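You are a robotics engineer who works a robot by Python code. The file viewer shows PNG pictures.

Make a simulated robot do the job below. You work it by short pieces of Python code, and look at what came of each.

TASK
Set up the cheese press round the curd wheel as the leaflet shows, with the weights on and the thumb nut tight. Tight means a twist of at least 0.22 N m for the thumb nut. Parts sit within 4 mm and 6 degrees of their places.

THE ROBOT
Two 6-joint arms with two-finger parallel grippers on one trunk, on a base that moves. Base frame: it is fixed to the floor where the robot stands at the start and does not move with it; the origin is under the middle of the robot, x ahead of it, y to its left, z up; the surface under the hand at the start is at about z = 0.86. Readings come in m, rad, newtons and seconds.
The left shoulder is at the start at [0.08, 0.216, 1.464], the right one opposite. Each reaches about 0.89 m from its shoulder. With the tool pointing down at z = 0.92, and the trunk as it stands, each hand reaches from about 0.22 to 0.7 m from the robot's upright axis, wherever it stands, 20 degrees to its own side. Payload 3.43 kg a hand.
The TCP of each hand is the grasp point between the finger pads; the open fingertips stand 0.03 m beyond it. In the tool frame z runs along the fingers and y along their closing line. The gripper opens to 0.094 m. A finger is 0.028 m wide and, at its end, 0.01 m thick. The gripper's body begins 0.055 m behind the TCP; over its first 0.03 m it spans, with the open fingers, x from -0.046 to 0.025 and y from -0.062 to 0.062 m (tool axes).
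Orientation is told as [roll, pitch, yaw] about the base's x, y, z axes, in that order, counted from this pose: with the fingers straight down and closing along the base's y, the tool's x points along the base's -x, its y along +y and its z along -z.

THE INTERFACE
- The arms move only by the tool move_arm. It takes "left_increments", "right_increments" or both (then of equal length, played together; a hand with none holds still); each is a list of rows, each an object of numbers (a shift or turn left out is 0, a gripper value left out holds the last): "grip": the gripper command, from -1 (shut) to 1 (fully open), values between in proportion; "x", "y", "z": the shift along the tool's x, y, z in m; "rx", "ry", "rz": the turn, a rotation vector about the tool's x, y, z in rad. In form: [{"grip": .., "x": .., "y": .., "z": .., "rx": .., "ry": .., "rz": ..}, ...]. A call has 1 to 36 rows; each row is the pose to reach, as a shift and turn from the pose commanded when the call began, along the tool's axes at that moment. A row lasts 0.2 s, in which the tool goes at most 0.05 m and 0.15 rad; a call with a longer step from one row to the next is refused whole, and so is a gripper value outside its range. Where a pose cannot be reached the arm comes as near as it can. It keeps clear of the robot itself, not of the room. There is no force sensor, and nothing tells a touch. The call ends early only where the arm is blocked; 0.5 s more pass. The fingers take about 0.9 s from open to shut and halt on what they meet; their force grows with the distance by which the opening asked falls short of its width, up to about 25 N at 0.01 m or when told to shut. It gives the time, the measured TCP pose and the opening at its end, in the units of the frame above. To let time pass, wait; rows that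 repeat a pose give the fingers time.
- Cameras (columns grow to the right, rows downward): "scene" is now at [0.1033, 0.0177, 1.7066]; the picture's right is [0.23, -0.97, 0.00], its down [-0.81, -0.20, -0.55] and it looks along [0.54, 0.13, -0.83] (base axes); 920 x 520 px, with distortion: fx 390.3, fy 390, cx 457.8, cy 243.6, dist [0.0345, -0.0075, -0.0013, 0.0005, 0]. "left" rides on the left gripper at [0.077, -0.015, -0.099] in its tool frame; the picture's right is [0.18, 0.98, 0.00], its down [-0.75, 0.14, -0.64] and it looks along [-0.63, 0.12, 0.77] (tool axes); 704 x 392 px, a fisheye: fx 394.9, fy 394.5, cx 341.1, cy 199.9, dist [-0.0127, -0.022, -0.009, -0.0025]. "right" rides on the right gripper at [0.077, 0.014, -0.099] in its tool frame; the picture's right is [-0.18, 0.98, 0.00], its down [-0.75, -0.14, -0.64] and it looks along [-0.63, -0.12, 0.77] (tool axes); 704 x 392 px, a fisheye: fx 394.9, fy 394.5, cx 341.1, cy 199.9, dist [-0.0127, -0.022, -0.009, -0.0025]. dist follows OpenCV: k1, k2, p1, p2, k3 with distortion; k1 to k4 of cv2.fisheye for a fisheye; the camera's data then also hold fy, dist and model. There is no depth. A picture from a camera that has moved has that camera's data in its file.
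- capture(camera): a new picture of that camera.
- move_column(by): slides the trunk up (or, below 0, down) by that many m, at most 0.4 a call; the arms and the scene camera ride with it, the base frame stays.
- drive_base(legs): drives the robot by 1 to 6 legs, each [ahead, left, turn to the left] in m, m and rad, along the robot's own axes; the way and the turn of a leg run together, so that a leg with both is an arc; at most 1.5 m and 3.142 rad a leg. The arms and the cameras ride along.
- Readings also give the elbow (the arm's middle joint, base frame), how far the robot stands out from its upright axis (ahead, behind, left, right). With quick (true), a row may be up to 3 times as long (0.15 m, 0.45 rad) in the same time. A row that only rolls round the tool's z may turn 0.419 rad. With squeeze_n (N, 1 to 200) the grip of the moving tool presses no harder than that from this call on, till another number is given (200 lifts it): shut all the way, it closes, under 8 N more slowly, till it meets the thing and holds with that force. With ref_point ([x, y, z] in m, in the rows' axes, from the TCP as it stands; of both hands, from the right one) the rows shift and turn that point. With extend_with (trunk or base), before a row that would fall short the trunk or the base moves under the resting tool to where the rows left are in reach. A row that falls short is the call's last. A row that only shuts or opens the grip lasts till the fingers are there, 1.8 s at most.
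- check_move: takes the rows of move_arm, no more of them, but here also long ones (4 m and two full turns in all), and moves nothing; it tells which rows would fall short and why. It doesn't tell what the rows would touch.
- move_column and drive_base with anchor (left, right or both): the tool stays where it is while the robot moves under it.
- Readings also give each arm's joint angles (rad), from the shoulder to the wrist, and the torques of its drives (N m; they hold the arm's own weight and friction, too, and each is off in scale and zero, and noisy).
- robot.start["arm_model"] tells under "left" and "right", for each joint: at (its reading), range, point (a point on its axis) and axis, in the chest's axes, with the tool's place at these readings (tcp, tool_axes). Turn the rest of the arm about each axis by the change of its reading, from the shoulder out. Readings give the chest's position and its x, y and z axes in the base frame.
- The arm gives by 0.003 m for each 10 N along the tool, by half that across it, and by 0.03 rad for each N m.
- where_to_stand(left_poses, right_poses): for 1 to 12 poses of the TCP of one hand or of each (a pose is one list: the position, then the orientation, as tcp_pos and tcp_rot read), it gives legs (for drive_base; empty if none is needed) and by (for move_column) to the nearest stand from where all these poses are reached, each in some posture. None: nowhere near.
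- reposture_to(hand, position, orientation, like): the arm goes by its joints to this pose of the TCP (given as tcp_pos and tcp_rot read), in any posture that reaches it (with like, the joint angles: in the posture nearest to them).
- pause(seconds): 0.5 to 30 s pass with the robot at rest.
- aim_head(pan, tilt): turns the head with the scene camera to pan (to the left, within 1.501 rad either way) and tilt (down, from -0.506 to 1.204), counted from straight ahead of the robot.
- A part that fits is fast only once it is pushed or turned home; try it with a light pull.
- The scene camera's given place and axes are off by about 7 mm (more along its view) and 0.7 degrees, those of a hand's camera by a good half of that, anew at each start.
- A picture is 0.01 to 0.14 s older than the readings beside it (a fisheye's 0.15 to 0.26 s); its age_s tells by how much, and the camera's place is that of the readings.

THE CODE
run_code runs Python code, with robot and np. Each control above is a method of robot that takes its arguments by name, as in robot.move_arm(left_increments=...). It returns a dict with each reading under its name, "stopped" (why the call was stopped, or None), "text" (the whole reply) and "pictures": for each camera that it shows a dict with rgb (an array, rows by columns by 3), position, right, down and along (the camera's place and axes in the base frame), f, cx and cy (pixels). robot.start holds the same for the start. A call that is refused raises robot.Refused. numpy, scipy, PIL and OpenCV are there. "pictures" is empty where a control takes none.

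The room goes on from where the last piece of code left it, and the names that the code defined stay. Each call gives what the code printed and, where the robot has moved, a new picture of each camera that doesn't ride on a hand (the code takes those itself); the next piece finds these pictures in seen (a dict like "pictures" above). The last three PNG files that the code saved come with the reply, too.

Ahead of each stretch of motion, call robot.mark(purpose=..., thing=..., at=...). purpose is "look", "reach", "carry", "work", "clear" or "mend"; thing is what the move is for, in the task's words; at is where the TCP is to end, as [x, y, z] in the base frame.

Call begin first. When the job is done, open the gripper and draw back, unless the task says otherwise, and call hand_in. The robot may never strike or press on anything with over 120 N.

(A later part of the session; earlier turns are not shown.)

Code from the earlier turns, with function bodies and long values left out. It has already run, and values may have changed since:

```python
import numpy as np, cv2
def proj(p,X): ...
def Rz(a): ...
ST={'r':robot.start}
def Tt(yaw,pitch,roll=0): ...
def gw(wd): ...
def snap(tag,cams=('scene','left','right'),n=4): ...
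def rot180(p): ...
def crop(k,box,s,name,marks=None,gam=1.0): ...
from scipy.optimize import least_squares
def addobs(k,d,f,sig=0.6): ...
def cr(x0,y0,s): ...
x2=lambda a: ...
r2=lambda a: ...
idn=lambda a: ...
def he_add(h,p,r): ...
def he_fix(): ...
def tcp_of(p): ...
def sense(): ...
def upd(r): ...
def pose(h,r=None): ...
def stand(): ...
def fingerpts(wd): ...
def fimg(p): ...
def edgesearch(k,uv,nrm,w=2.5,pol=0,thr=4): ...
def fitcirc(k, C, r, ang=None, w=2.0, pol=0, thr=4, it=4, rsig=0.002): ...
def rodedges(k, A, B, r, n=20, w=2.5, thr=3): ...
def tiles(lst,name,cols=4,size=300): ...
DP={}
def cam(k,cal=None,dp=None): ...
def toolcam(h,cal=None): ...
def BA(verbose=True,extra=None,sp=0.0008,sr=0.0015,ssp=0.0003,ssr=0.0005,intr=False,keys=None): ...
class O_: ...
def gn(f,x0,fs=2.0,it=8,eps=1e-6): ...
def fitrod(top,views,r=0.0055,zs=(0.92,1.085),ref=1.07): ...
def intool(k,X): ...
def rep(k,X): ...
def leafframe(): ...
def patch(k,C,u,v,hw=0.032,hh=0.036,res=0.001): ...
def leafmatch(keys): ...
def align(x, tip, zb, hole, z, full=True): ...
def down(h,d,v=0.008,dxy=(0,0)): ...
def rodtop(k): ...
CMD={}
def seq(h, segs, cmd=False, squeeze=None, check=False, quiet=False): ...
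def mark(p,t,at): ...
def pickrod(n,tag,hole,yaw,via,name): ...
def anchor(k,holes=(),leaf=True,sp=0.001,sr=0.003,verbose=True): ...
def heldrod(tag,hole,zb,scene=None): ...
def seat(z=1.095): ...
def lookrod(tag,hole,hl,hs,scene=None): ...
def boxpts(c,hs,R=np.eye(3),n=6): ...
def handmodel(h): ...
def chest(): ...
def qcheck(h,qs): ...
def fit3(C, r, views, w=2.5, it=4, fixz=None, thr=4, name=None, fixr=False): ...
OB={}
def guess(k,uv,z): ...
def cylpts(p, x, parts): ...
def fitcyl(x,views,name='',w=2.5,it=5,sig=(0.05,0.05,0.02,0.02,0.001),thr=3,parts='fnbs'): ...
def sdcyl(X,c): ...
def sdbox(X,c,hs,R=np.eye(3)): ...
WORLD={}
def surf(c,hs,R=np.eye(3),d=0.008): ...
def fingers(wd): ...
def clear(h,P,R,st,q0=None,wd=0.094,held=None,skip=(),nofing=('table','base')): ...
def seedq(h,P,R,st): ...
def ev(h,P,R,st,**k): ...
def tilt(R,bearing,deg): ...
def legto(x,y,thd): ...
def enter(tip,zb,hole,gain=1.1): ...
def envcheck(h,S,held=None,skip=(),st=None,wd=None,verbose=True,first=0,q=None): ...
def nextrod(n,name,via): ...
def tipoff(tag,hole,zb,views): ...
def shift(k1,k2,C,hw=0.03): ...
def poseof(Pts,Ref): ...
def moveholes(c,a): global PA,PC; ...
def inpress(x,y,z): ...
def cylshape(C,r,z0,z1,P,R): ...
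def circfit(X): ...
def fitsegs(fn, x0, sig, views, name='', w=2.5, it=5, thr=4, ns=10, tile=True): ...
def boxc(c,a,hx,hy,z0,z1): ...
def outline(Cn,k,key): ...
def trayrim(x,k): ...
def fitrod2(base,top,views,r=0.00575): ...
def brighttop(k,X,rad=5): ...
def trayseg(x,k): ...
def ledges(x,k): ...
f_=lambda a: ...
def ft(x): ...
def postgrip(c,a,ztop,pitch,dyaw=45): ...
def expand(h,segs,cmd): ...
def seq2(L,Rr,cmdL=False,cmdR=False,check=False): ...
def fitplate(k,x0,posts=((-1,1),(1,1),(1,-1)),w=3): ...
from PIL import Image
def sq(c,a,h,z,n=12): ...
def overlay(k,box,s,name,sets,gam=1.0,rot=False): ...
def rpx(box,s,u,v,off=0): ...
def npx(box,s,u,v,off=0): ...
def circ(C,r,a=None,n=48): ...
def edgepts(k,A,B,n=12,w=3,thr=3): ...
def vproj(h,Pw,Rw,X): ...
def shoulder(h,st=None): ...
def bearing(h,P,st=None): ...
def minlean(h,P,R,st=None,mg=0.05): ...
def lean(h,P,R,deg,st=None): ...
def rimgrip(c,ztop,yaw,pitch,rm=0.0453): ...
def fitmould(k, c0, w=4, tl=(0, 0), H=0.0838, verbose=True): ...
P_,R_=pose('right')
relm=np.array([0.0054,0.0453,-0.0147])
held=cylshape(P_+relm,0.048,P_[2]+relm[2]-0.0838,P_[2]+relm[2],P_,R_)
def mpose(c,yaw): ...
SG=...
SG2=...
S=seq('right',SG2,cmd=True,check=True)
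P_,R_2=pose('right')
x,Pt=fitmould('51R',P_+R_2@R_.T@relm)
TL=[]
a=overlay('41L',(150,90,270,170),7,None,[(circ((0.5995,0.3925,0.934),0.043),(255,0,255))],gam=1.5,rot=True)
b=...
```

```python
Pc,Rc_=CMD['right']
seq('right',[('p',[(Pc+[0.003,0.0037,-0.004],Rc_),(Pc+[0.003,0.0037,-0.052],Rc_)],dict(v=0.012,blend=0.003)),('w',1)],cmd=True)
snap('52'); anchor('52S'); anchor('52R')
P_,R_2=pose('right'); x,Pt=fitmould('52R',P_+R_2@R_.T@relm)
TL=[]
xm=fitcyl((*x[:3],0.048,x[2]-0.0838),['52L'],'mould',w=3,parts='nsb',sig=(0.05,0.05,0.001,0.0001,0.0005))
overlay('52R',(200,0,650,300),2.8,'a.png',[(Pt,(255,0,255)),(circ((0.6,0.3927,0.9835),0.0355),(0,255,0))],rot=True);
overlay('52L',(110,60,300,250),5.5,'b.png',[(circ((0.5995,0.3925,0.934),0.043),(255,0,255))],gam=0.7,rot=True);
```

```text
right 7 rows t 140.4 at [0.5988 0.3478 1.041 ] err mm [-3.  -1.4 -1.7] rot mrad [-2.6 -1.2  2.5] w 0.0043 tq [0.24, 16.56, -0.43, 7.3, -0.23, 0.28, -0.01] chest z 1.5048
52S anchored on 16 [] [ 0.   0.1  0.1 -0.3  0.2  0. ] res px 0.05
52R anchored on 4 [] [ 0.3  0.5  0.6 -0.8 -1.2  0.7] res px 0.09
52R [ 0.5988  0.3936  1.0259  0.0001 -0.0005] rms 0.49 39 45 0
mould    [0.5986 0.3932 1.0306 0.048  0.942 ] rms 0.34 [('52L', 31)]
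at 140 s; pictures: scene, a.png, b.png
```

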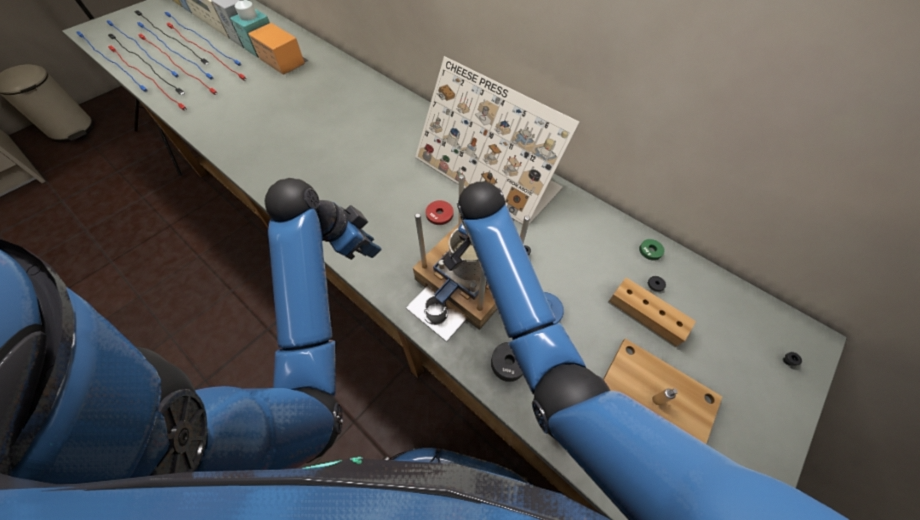

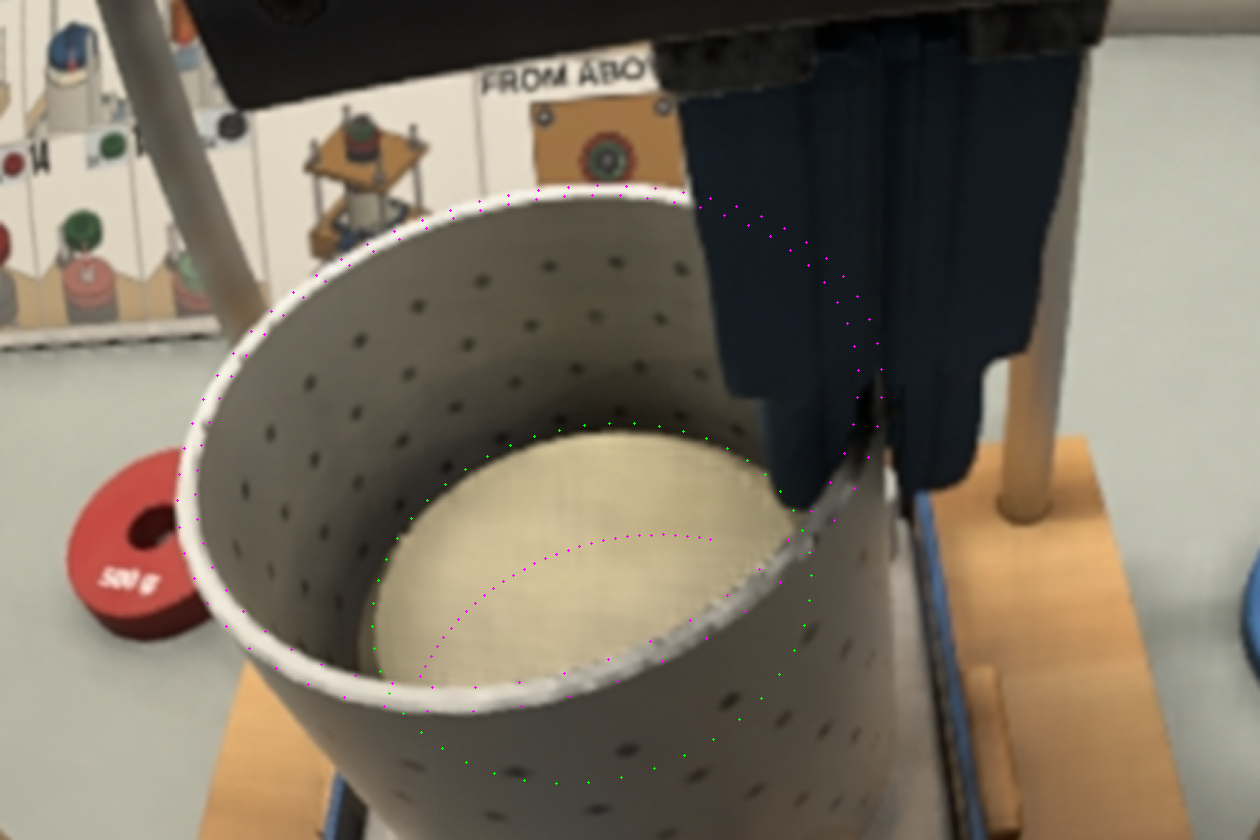

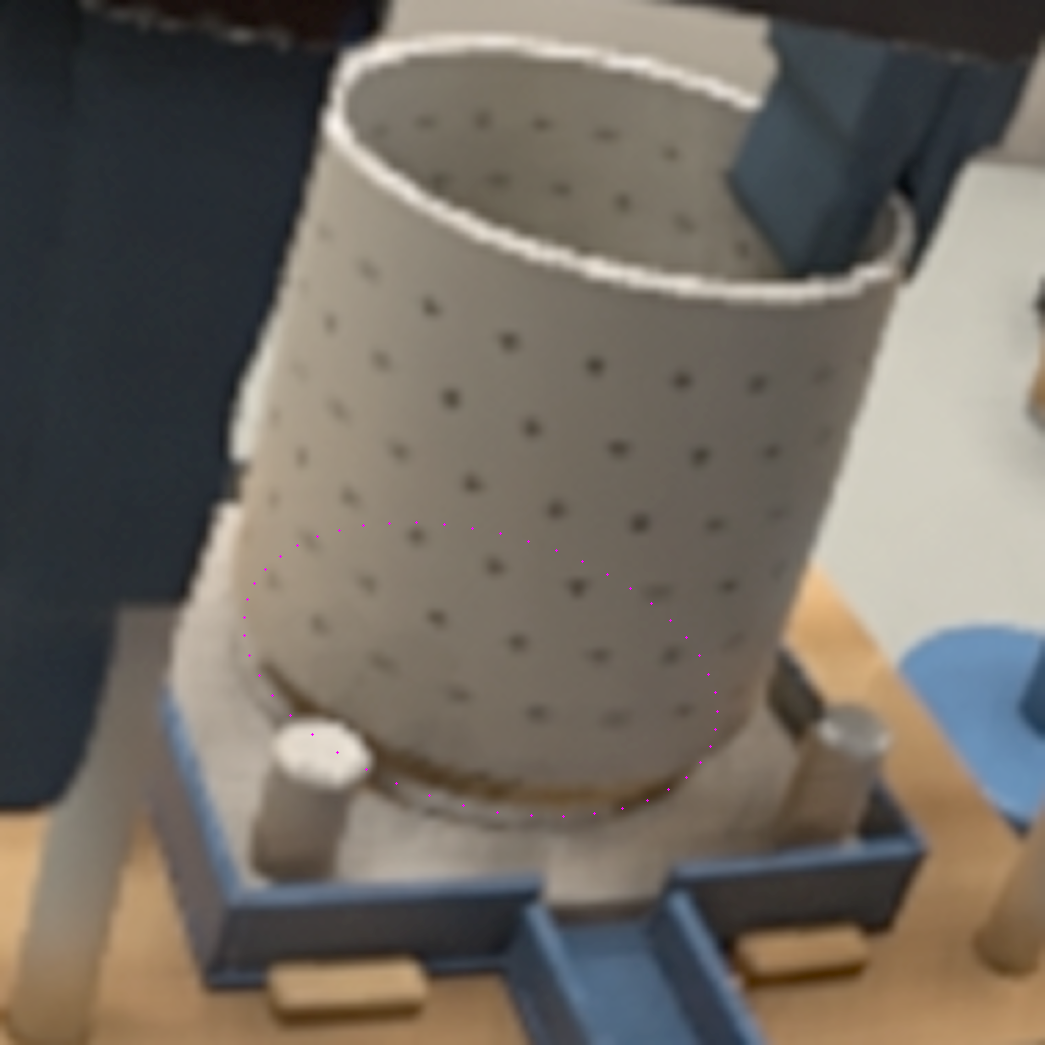

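```python
Pc,Rc_=CMD['right']; print(ST['r']['right_joint torques'])
seq('right',[('p',[(Pc+[0.0004,0,-0.0135],Rc_)],dict(v=0.005)),('w',1)],cmd=True)
snap('53'); anchor('53S'); anchor('53R')
P_,R_2=pose('right'); x,Pt=fitmould('53R',P_+R_2@R_.T@relm); print(x[:3]-P_)
overlay('53L',(110,60,300,250),5.5,'b.png',[(circ((0.5995,0.3925,0.929),0.048),(255,0,255))],gam=0.7,rot=True);
```

```text
[0.24, 16.56, -0.43, 7.3, -0.23, 0.28, -0.01]
right 5 rows t 141.5 at [0.6012 0.3471 1.0288] err mm [-1.  -2.2 -0.4] rot mrad [-0.8 -0.1  0.5] w 0.0043 tq [0.24, 17.14, -0.52, 6.9, -0.3, 0.06, -0.05] chest z 1.5048
53S anchored on 17 [] [ 0.   0.   0.1 -0.3  0.2  0. ] res px 0.05
53R anchored on 5 [] [ 0.6  0.1  0.1  0.3  0.5 -2.8] res px 0.07
53R [ 0.6004  0.3933  1.0135 -0.0002 -0.0001] rms 0.41 41 41 0
[-0.0008  0.0462 -0.0152]
at 142 s; pictures: scene, b.png
```

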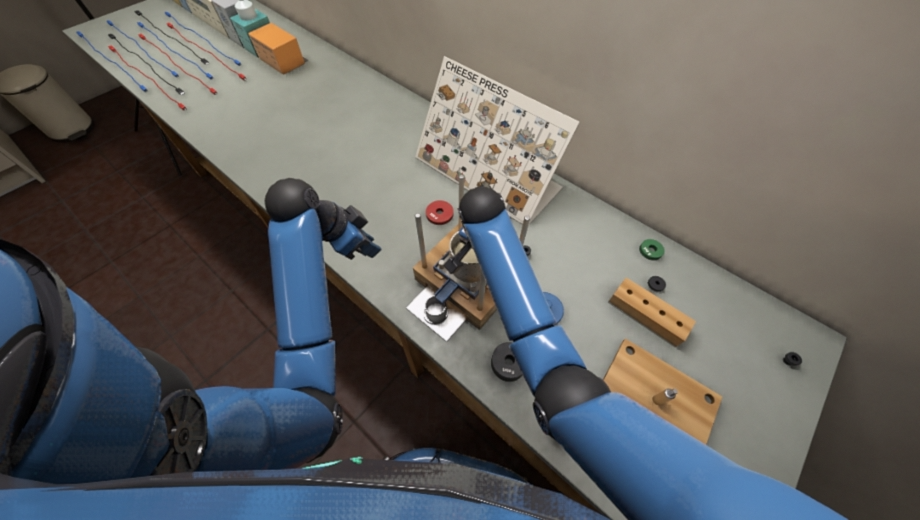

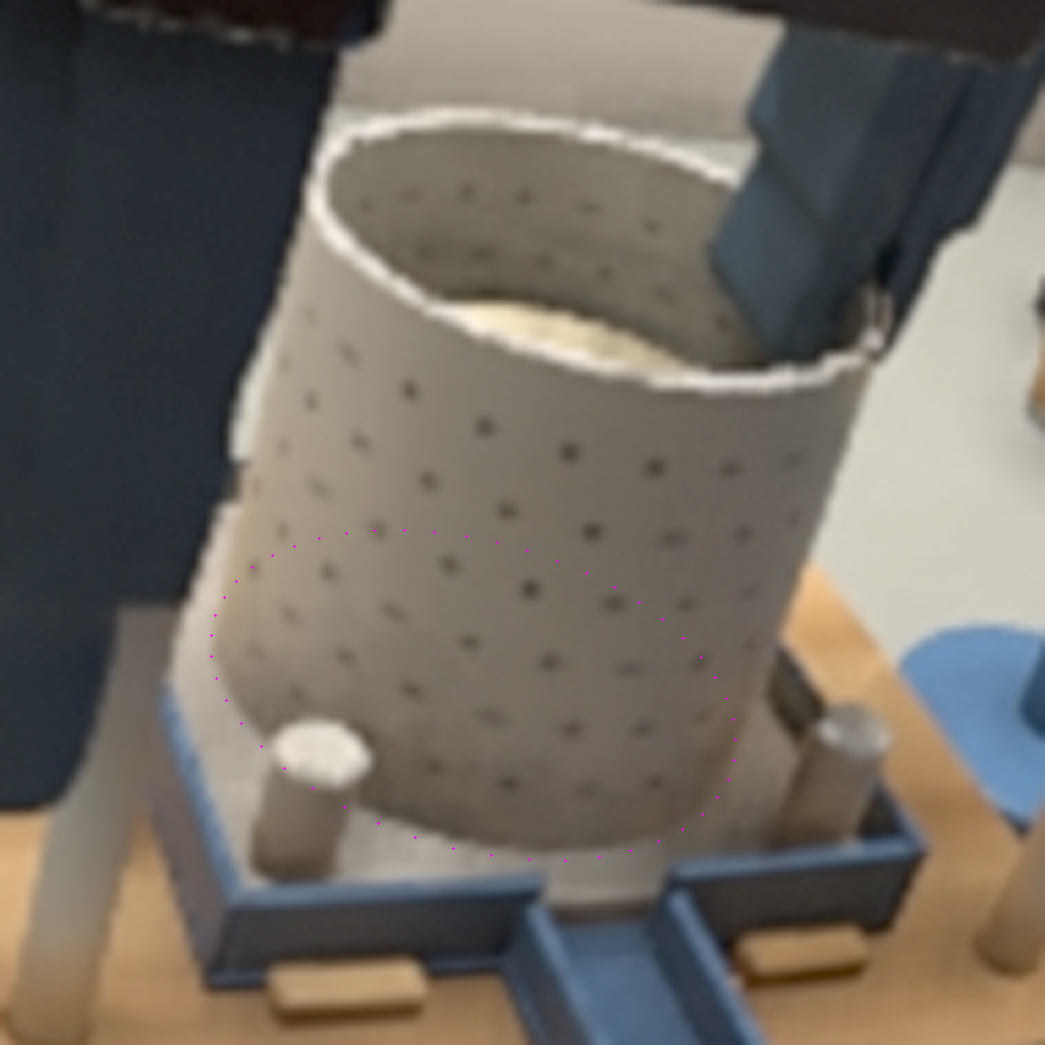

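```python
WORLD['mould']=('c',(0.6002,0.3932,1.0128,0.048,0.929))
FO=np.array(OB['foll']); print(FO)
def knobgrip(c,ztop,yaw,pitch,extra=0.0007):
    dz=0.012*np.cos(np.radians(pitch))+0.014*np.sin(np.radians(pitch))*0+extra
    d=Rz(np.radians(yaw))@[-0.0215*np.sin(np.radians(pitch)),0,0]
    return np.array([c[0]+d[0],c[1]+d[1],ztop+dz]),Tt(yaw,pitch)
Gf,RGf=knobgrip(FO,0.8955,5,12,0.003)
Pc,Rc_=CMD['right']
SG=[('p',[(Pc+[0,0,-0.0012],Rc_)]),('g',gw(0.02)),('p',[(np.r_[Pc[:2],1.085],Rc_),(np.array([0.612,0.235,1.085]),Tt(6,14),gw(0.03)),(Gf+[-0.01,0,0.12],RGf,gw(0.045)),(Gf+[0,0,0.05],RGf)],dict(blend=[0.02,0.03,0.03],v=0.04)),('w',1)]
S=seq('right',SG,cmd=True,check=True); envcheck('right',S,first=3)
```

```text
[0.6552 0.2009 0.8684 0.0438 0.8596]
12 rows: every row is in reach
clearance -15 -17 4 29 28 27 46 49 53 50 36 36 min 21.1 ('mould:fing/held', 3)
at 142 s; pictures: scene
```

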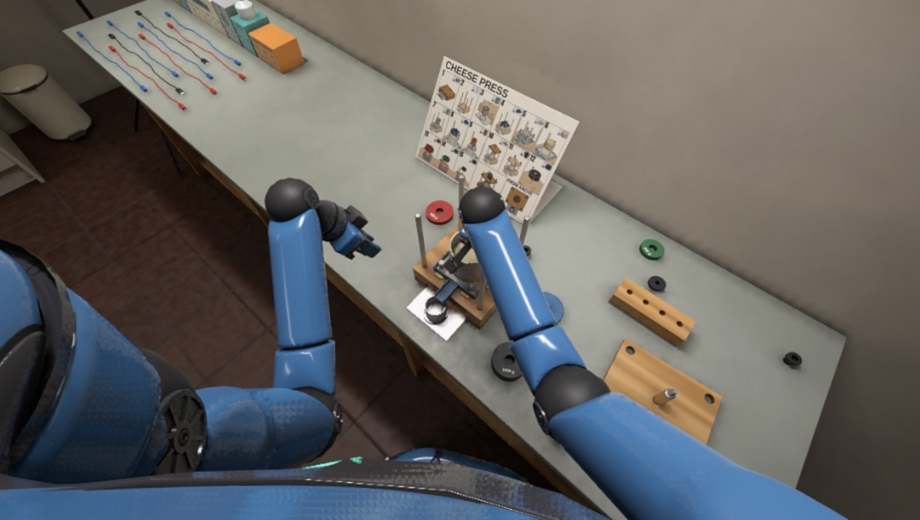

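```python
seq('right',SG[:1],cmd=True)
mark('clear','mould',np.r_[Pc[:2],1.085])
seq('right',SG[1:2],cmd=True)
mark('reach','follower',Gf)
seq('right',SG[2:],cmd=True)
snap('54'); anchor('54S'); 
TL=[]
xf=fitcyl(FO,['54R'],'foll',w=6,parts='fnb',sig=(0.05,0.05,0.002,0.02,0.001))
xk=fitcyl((*xf[:2],0.895,0.01,0.8684),['54R'],'knob',w=5,parts='fnsb',sig=(0.05,0.05,0.02,0.02,0.0003))
xm=fitcyl((0.6002,0.3932,1.0128,0.048,0.929),['54L','54S'],'mould',w=2,parts='fsb',sig=(0.05,0.05,0.01,0.0001,0.01))
tiles(TL,'b.png',4,350)
overlay('54R',(0,0,704,392),1.5,'a.png',[],rot=True);
```

```text
right 1 rows t 142.1 at [0.601  0.3478 1.0277] err mm [-1.1 -1.5 -0.3] rot mrad [ 1.2 -0.6  1.5] w 0.0043 tq [0.31, 15.91, -0.34, 6.84, -0.19, 0.14, 0.01] chest z 1.5049
right 1 rows t 142.8 at [0.6007 0.3475 1.0273] err mm [-1.4 -1.8 -0.7] rot mrad [ 1.  -0.3  1.4] w 0.0203 tq [0.05, 16.99, -0.36, 6.92, -0.26, 0.19, -0.05] chest z 1.5048
right 10 rows t 145.2 at [0.649  0.1977 0.9568] err mm [-1.7 -2.7 -3.4] rot mrad [-1.4 -2.6  3.7] w 0.0452 tq [0.41, 11.68, -0.37, 7.06, -0.12, 0.3, -0.09] chest z 1.5048
54S anchored on 18 [] [ 0.   0.1  0.1 -0.3  0.2  0. ] res px 0.05
foll     [0.6549 0.2002 0.8684 0.0434 0.8596] rms 0.19 [('54R', 36)]
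knob     [0.6567 0.2001 0.8916 0.0109 0.8684] rms 0.2 [('54R', 54)]
mould    [0.5994 0.3925 1.0115 0.0476 0.9298] rms 0.33 [('54L', 47), ('54S', 45)]
at 145 s; pictures: scene, b.png, a.png
```

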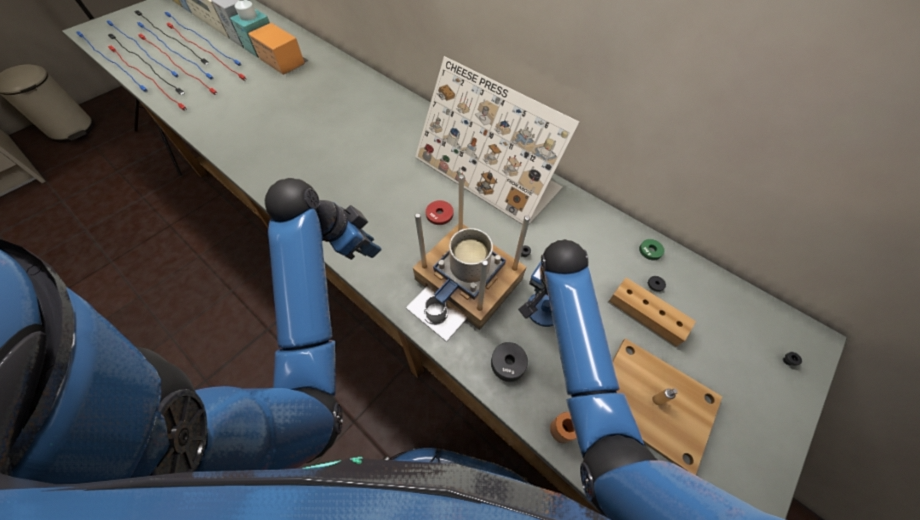

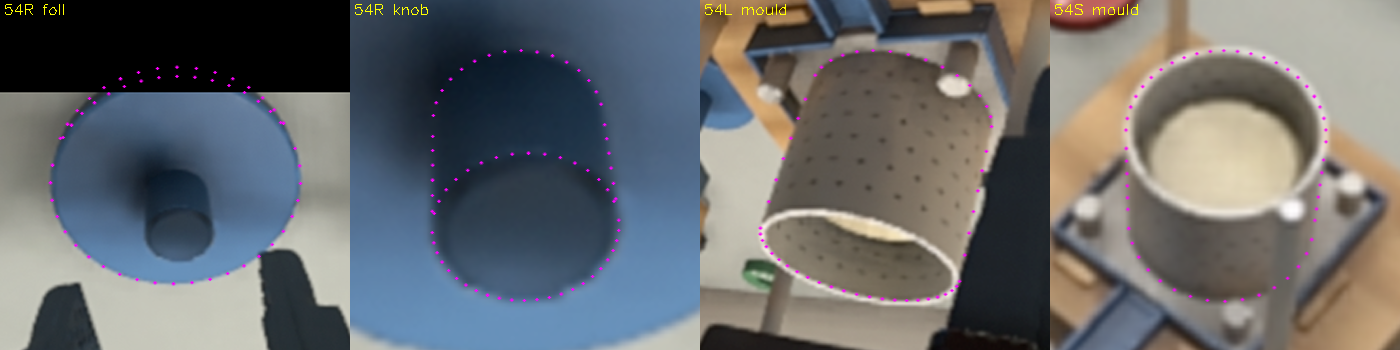

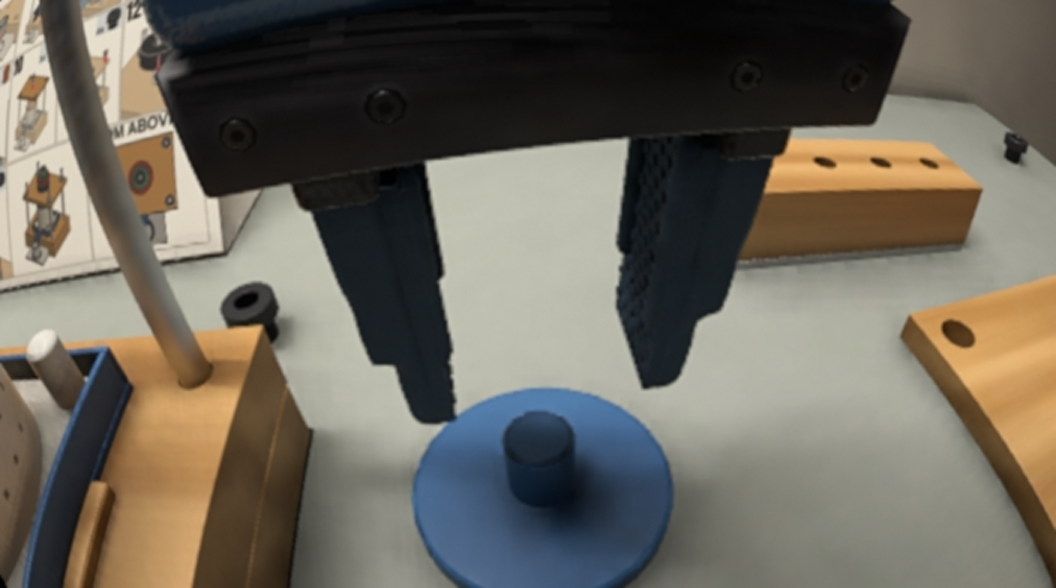

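```python
Gf,RGf=knobgrip((0.6556,0.2002),0.8935,5,12,0.003); print(Gf)
seq('right',[('p',[(Gf+[0,0,0.025],RGf,gw(0.04)),(Gf,RGf,gw(0.034))],dict(v=0.02,blend=0.01)),('w',1)])
snap('55',('right',))
TL=[]
xf=fitcyl((0.6552,0.2002,0.8684,0.0434,0.8596),['55R'],'foll',w=5,parts='fnb',sig=(0.05,0.05,0.002,0.02,0.001))
P_,R_=pose('right'); print(R_.T@(np.r_[xf[:2],0.8865]-P_))
overlay('55R',(150,0,600,300),2.5,'a.png',[(circ(xf[:3],xf[3]),(255,0,255)),(circ(np.r_[xf[:2],0.8935],0.0108,n=24),(255,0,255))],rot=True,gam=0.7);
```

```text
[0.6511 0.1998 0.9082]
right 5 rows t 146.9 at [0.6524 0.2011 0.9112] err mm [1.3 1.3 3. ] rot mrad [-4.5  1.   2.9] w 0.0344 tq [-0.25, 12.74, -0.48, 6.81, -0.16, 0.18, -0.04] chest z 1.5048
foll     [0.6564 0.201  0.8686 0.0436 0.8596] rms 0.28 [('55R', 48)]
[ 0.0013 -0.0003  0.025 ]
at 147 s; pictures: scene, a.png
```

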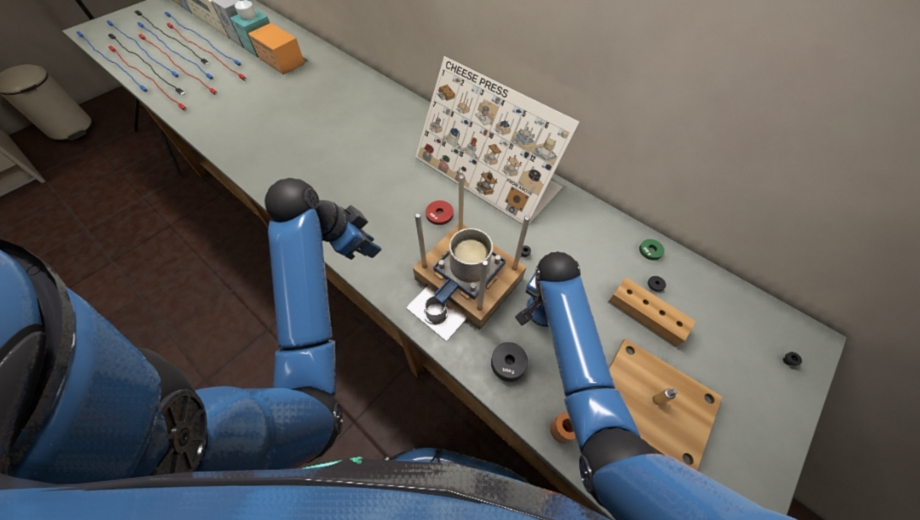

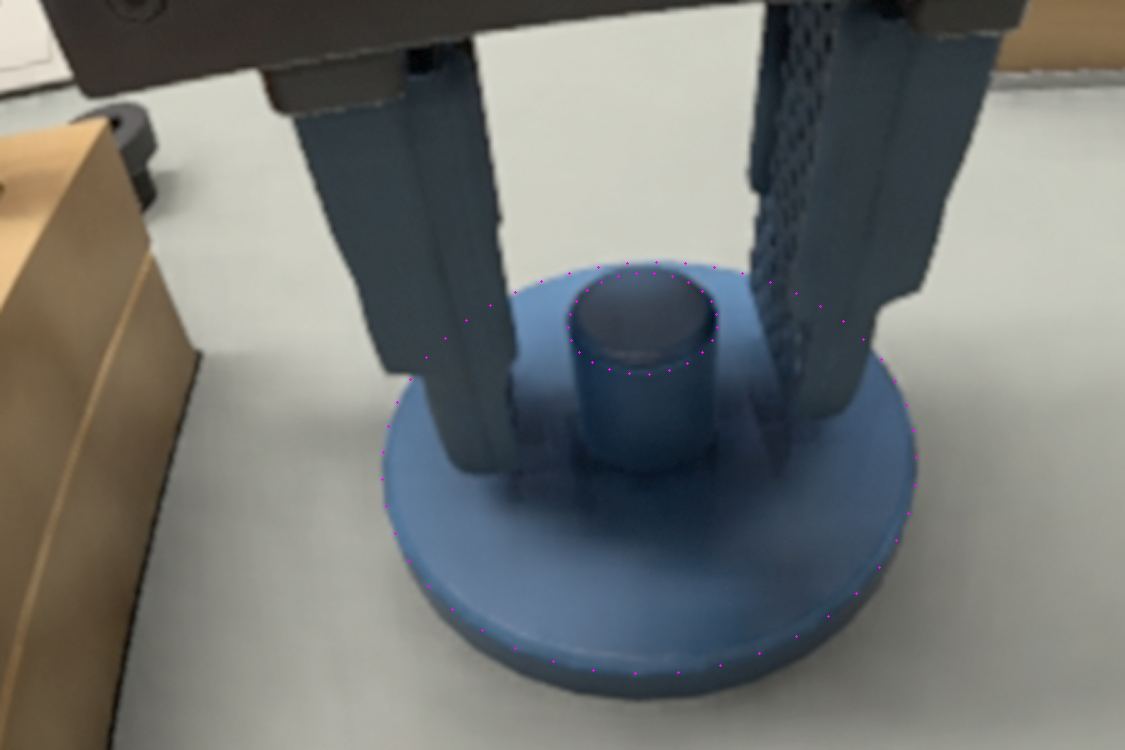

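```python
Pc,Rc_=CMD['right']
seq('right',[('p',[(Pc+[0,0,-0.002],Rc_,gw(0.028))]),('g',-1),('w',1)],cmd=True,squeeze=20)
snap('56',('right',)); TL=[]
xf=fitcyl((0.6564,0.201,0.8686,0.0436,0.8596),['56R'],'foll',w=5,parts='fnb',sig=(0.05,0.05,0.002,0.02,0.001))
P_,R_=pose('right'); relf=np.r_[xf[:2],0.8596]-P_; print(relf)
WORLD.pop('foll',None); WORLD.pop('knob',None)
held=cylshape(P_+relf,0.0438,0.8596,0.8686,P_,R_)
def fpose(c,yaw=0): return (np.array(c,float)-Rz(np.radians(yaw))@relf,Rz(np.radians(yaw))@R_)
SG=[('p',[fpose((0.645,0.20,0.96)),fpose((0.601,0.225,1.028),2),fpose((0.6008,0.31,1.03),2),fpose((0.5997,0.3928,1.03),2),fpose((0.5997,0.3928,1.021),2)],dict(blend=[0.03,0.03,0.02,0.006],v=0.033)),('w',1)]
S=seq('right',SG,check=True); envcheck('right',S,held=held,wd=0.021,first=2)
```

```text
right 3 rows t 147.9 at [0.6524 0.2008 0.9108] err mm [1.2 1.  4.6] rot mrad [-3.5  0.9  3.9] w 0.0208 tq [-0.01, 12.12, -0.3, 7.02, -0.23, 0.21, 0.01] chest z 1.5048
foll     [0.6572 0.2009 0.8686 0.044  0.8596] rms 0.21 [('56R', 41)]
[ 0.0048  0.0001 -0.0512]
13 rows: every row is in reach
clearance 51 52 53 53 53 34 15 16 17 17 17 8 8 min 8.2 ('mould:fing/held', 11)
at 148 s; pictures: scene
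```

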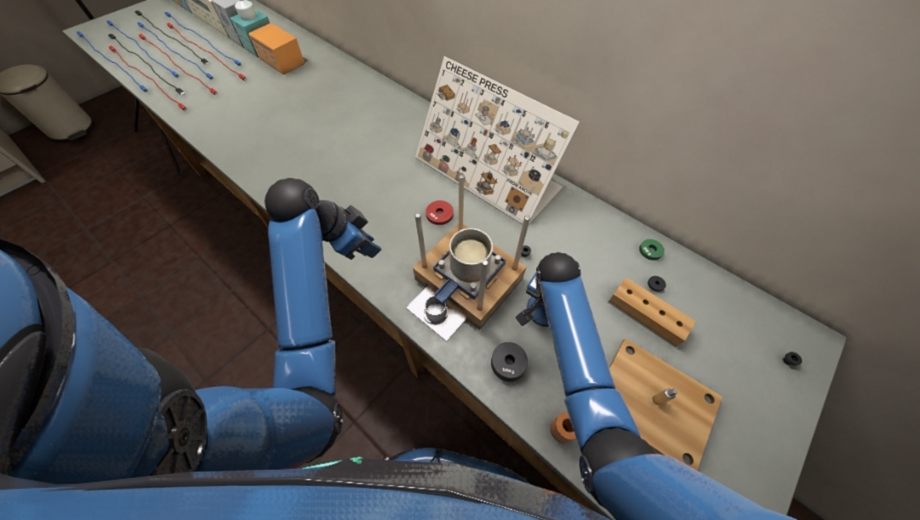

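```python
SG=[('p',[fpose((0.645,0.20,0.96)),fpose((0.601,0.225,1.031),2),fpose((0.6008,0.31,1.033),2),fpose((0.5997,0.3928,1.033),2),fpose((0.5997,0.3928,1.0225),2)],dict(blend=[0.03,0.03,0.02,0.006],v=0.033)),('w',1)]
mark('carry','follower',fpose((0.5997,0.3928,0.984),2)[0])
seq('right',SG)
snap('57'); anchor('57S'); anchor('57R')
P2,R2=pose('right'); cf=P2+R2@R_.T@relf; print(cf)
TL=[]
xf=fitcyl((*cf[:2],cf[2]+0.009,0.0438,cf[2]),['57R'],'foll',w=4,parts='fnb',sig=(0.05,0.05,0.002,0.0001,0.002))
xfl=fitcyl((*cf[:2],cf[2]+0.009,0.0438,cf[2]),['57L'],'foll',w=3,parts='nb',sig=(0.05,0.05,0.001,0.0001,0.001))
xml=fitcyl((0.5994,0.3925,1.012,0.048,0.9295),['57L'],'mould',w=2,parts='sb',sig=(0.05,0.05,0.001,0.0001,0.001))
overlay('57R',(180,0,520,260),3.5,'a.png',[(circ(xf[:3],xf[3]),(255,0,255)),(circ((0.5997,0.3928,1.0125),0.048),(0,255,0)),(circ((0.5997,0.3928,1.0125),0.045),(255,255,0))],rot=True,gam=0.7);
overlay('57L',(110,160,270,280),7,'b.png',[],gam=0.7,rot=True);
```

```text
right 13 rows t 150.9 at [0.5963 0.3942 1.0723] err mm [ 1.4  1.7 -1.5] rot mrad [ 4.3  3.5 -3.4] w 0.0208 tq [0.2, 18.68, -0.38, 7.34, -0.2, 0.11, -0.08] chest z 1.5023
57S anchored on 15 [] [ 0.   0.1  0.1 -0.3  0.1  0.2] res px 0.07
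57R anchored on 7 [] [-0.4 -0.1 -0.1  1.1 -1.1 -2.3] res px 0.22
[0.6009 0.3947 1.021 ]
foll     [0.6    0.3941 1.0304 0.0438 1.0208] rms 0.25 [('57R', 43)]
foll     [0.6035 0.3911 1.0303 0.0438 1.0209] rms 0.27 [('57L', 28)]
mould    [0.6008 0.3914 1.012  0.048  0.9295] rms 0.13 [('57L', 26)]
at 151 s; pictures: scene, a.png, b.png
```

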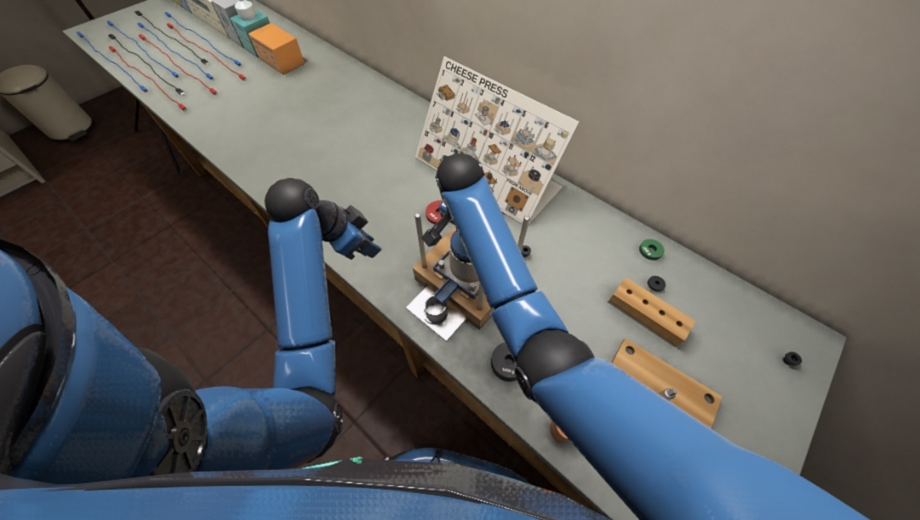

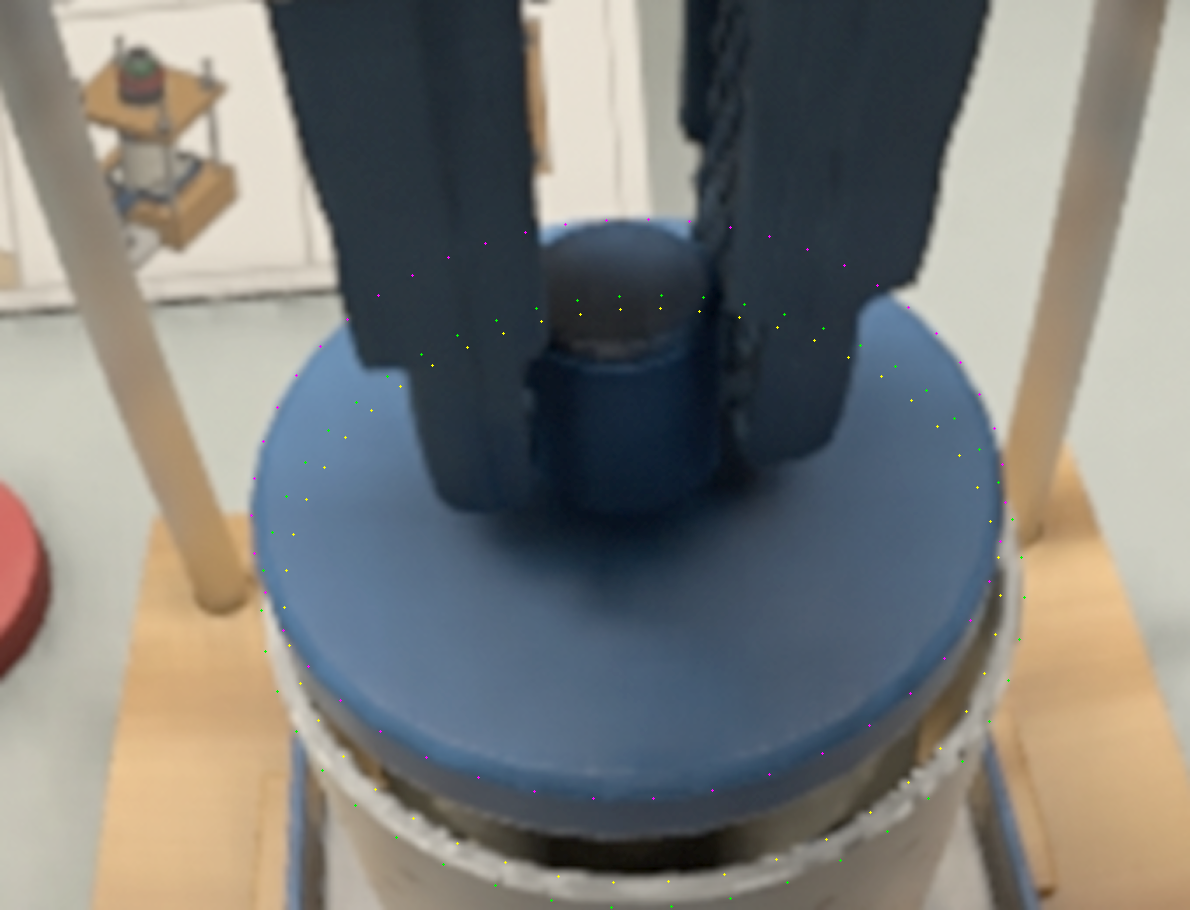

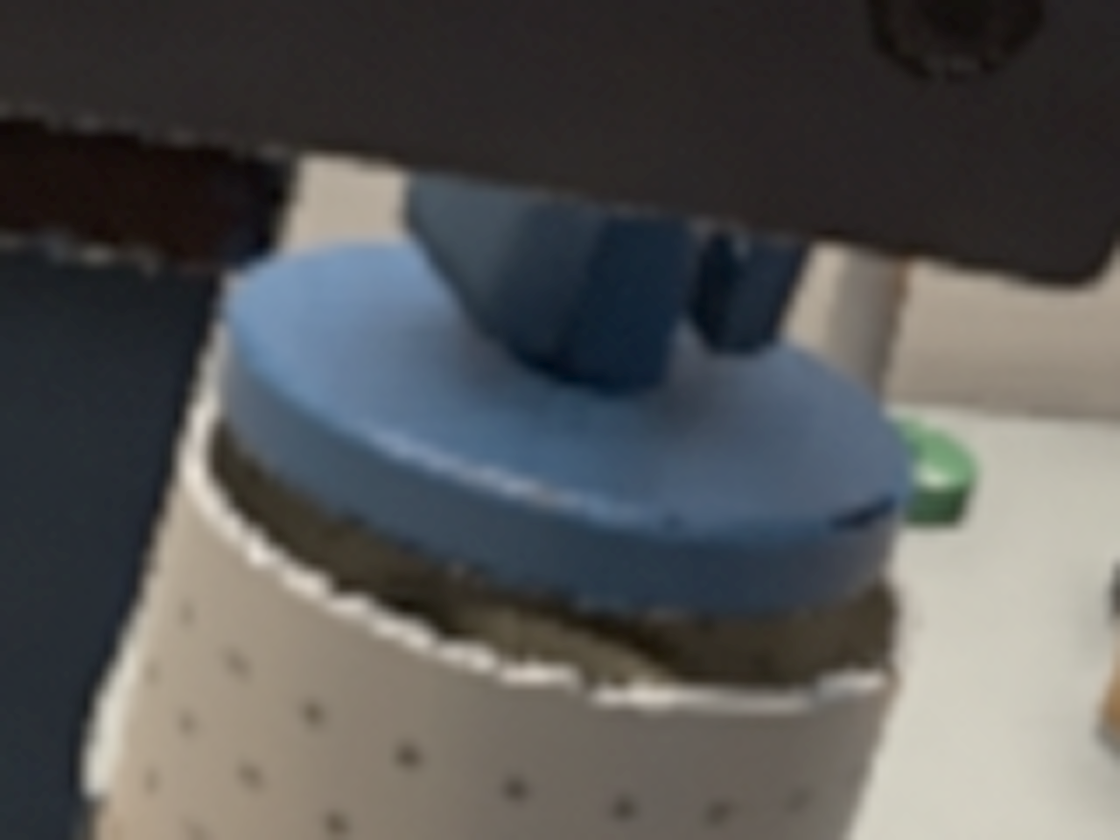

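```python
def fitarcs(k,x0,arcs,sig=(0.02,0.02,0.02),w=3,it=5,thr=5,verbose=True):
    # arcs: (r,dz,angles,pol); pol=+1: brighter outside
    p=cam(k); x=np.array(x0,float)
    pts=lambda y,d=0:[circ(y+[0,0,dz],r,np.array(an)+d) for r,dz,an,pol in arcs]
    for t in range(it):
        Es=[]
        for (r,dz,an,pol),A_,B_ in zip(arcs,pts(x),pts(x,0.5)):
            uv=proj(p,A_); tg=proj(p,B_)-uv; n=np.c_[tg[:,1],-tg[:,0]]; n/=np.linalg.norm(n,axis=1,keepdims=True); n*=np.sign(((uv-proj(p,x+[0,0,dz]))*n).sum(1))[:,None]
            off,ok,st=edgesearch(k,uv,n,w if t<it-2 else 1.5,pol,thr); Es.append((ok,(uv+n*off[:,None])[ok],n[ok]))
        f=lambda y:np.concatenate([((proj(p,A_)[ok]-E)*n).sum(1) for A_,(ok,E,n) in zip(pts(y),Es)]+[(y-x0)/np.array(sig)*0.3])
        o=least_squares(f,x,loss='cauchy',f_scale=0.4,x_scale=0.001); x=o.x
    if verbose: print(k,np.round(x,4),'rms',round(float(np.sqrt(np.median(o.fun**2))*1.48),2),[int(e[0].sum()) for e in Es])
    return x
an=np.linspace(135,250,40)
for sg in (0.02,0.0001): xm=fitarcs('57R',(0.6002,0.3928,1.0125),[(0.0451,0,an,1),(0.048,0,np.r_[np.linspace(120,140,8),np.linspace(240,265,10)],0)],sig=(0.02,0.02,sg))
for sg in (0.02,0.0001): xb=fitarcs('57R',(0.600,0.3941,1.0208),[(0.0438,0,np.linspace(140,230,30),-1),(0.0438,0.008,np.r_[np.linspace(60,110,12),np.linspace(255,305,12)],0)],sig=(0.02,0.02,sg))
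xm=fitarcs('57L',(0.6002,0.3925,1.0125),[(0.0451,0,np.linspace(75,225,40),1),(0.048,0,np.linspace(85,215,30),-1)],sig=(0.02,0.02,0.0001),w=2)
xb=fitarcs('57L',(0.6025,0.3915,1.0208),[(0.0438,0,np.linspace(80,225,30),0),(0.0438,0.008,np.r_[np.linspace(20,60,12),np.linspace(245,290,12)],0)],sig=(0.02,0.02,0.0001),w=2)
overlay('57S',(435,215,495,290),12,'a.png',[(circ((0.600,0.3941,1.0298),0.0438),(255,0,255)),(circ((0.6002,0.3928,1.0125),0.048),(0,255,0))],gam=0.7);
```

```text
57R [0.6002 0.3927 1.0129] rms 0.34 [39, 17]
57R [0.6003 0.3927 1.0125] rms 0.37 [39, 17]
57R [0.5992 0.3941 1.0227] rms 0.25 [19, 23]
57R [0.5992 0.3941 1.0227] rms 0.25 [19, 23]
57L [0.6018 0.3902 1.0125] rms 0.91 [38, 28]
57L [0.6023 0.3915 1.0208] rms 0.46 [16, 2]
at 151 s; pictures: a.png
```

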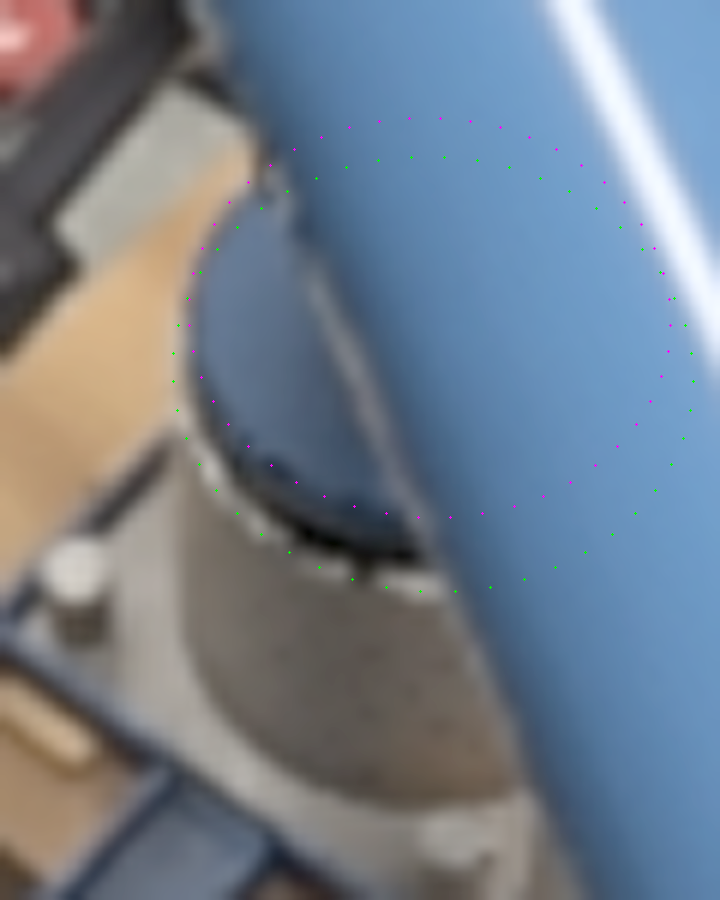

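```python
def measfoll(tag,zb):
    snap(tag); k=tag+'R'
    P2,R2=pose('right'); cf=P2+R2@R_.T@relf
    xb=fitarcs(k,cf+[-0.001,-0.0005,0.001],[(0.0438,0,np.linspace(140,230,30),-1),(0.0438,0.008,np.r_[np.linspace(60,110,12),np.linspace(255,305,12)],0)],w=2)
    xm=fitarcs(k,(0.6005,0.3932,1.0127),[(0.0451,0,an,1),(0.048,0,np.r_[np.linspace(110,140,10),np.linspace(240,275,12)],0)])
    print('follower - mould',np.round((xb-xm)*1000,1))
    overlay(k,(180,0,520,260),3.5,'a.png',[(circ(xb,0.0438),(255,0,255)),(circ(xm,0.048),(0,255,0))],rot=True,gam=0.7)
    overlay(tag+'L',(110,160,270,280),7,'b.png',[],gam=0.7,rot=True)
Pc,Rc_=CMD['right']
seq('right',[('p',[(Pc+[0.0004,-0.0014,-0.006],Rc_)],dict(v=0.004)),('w',1)],cmd=True)
measfoll('58',0)
```

```text
right 4 rows t 151.8 at [0.5957 0.3909 1.0675] err mm [ 0.4 -0.2 -0.2] rot mrad [ 2.3  2.1 -2.8] w 0.0208 tq [-0.14, 19.12, -0.22, 7.43, -0.25, 0.14, -0.03] chest z 1.5031
58R [0.599  0.3914 1.0181] rms 0.32 [21, 22]
58R [0.5998 0.3927 1.0133] rms 0.52 [37, 19]
follower - mould [-0.8 -1.3  4.7]
at 152 s; pictures: scene, a.png, b.png
```

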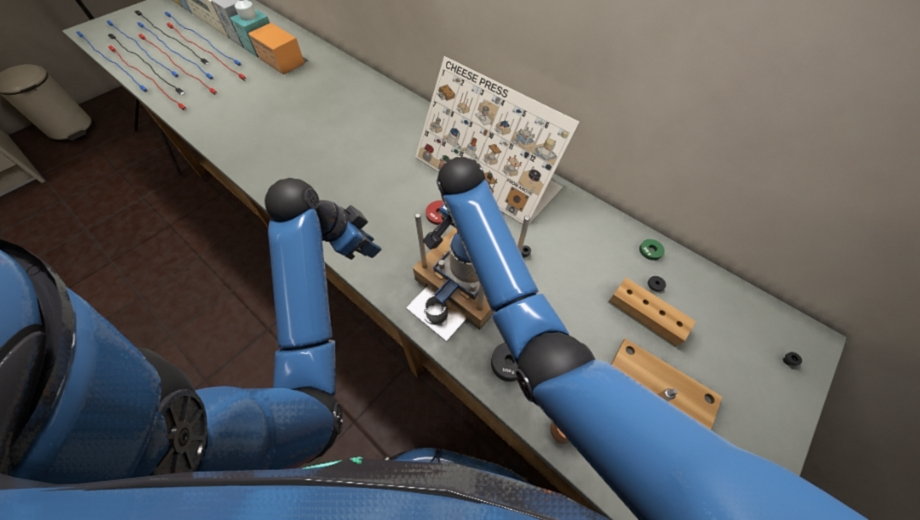

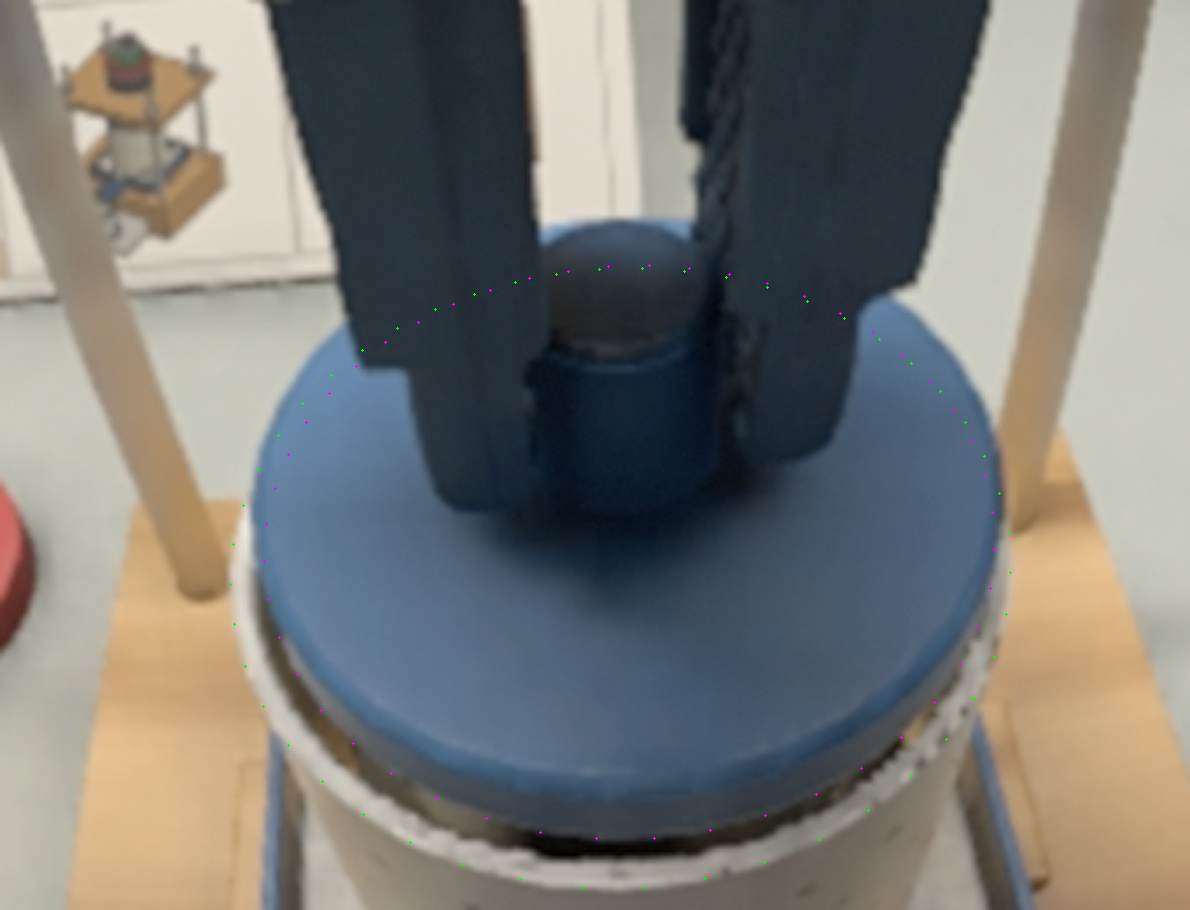

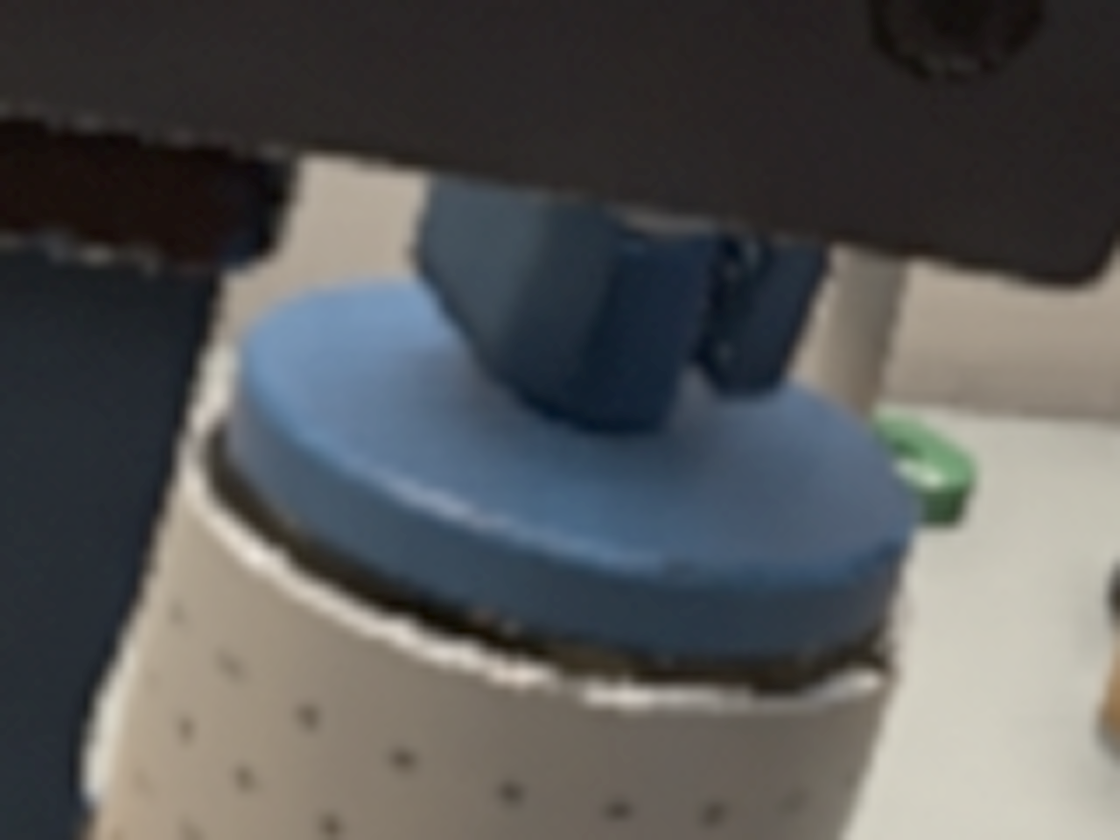

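```python
Pc,Rc_=CMD['right']
seq('right',[('p',[(Pc+[0.0005,0.0012,-0.002],Rc_),(Pc+[0.0005,0.0012,-0.008],Rc_)],dict(v=0.003,blend=0.001)),('w',1)],cmd=True)
measfoll('59',0)
```

```text
right 5 rows t 152.9 at [0.5961 0.3923 1.0583] err mm [ 0.3 -0.  -1.5] rot mrad [ 1.6  0.6 -1.9] w 0.0208 tq [0.1, 19.25, -0.14, 7.31, -0.22, 0.23, -0.02] chest z 1.5031
59R [0.5978 0.3929 1.0098] rms 0.55 [2, 24]
59R [0.6001 0.393  1.0122] rms 0.26 [40, 19]
follower - mould [-2.3 -0.  -2.4]
at 153 s; pictures: scene, a.png, b.png
```

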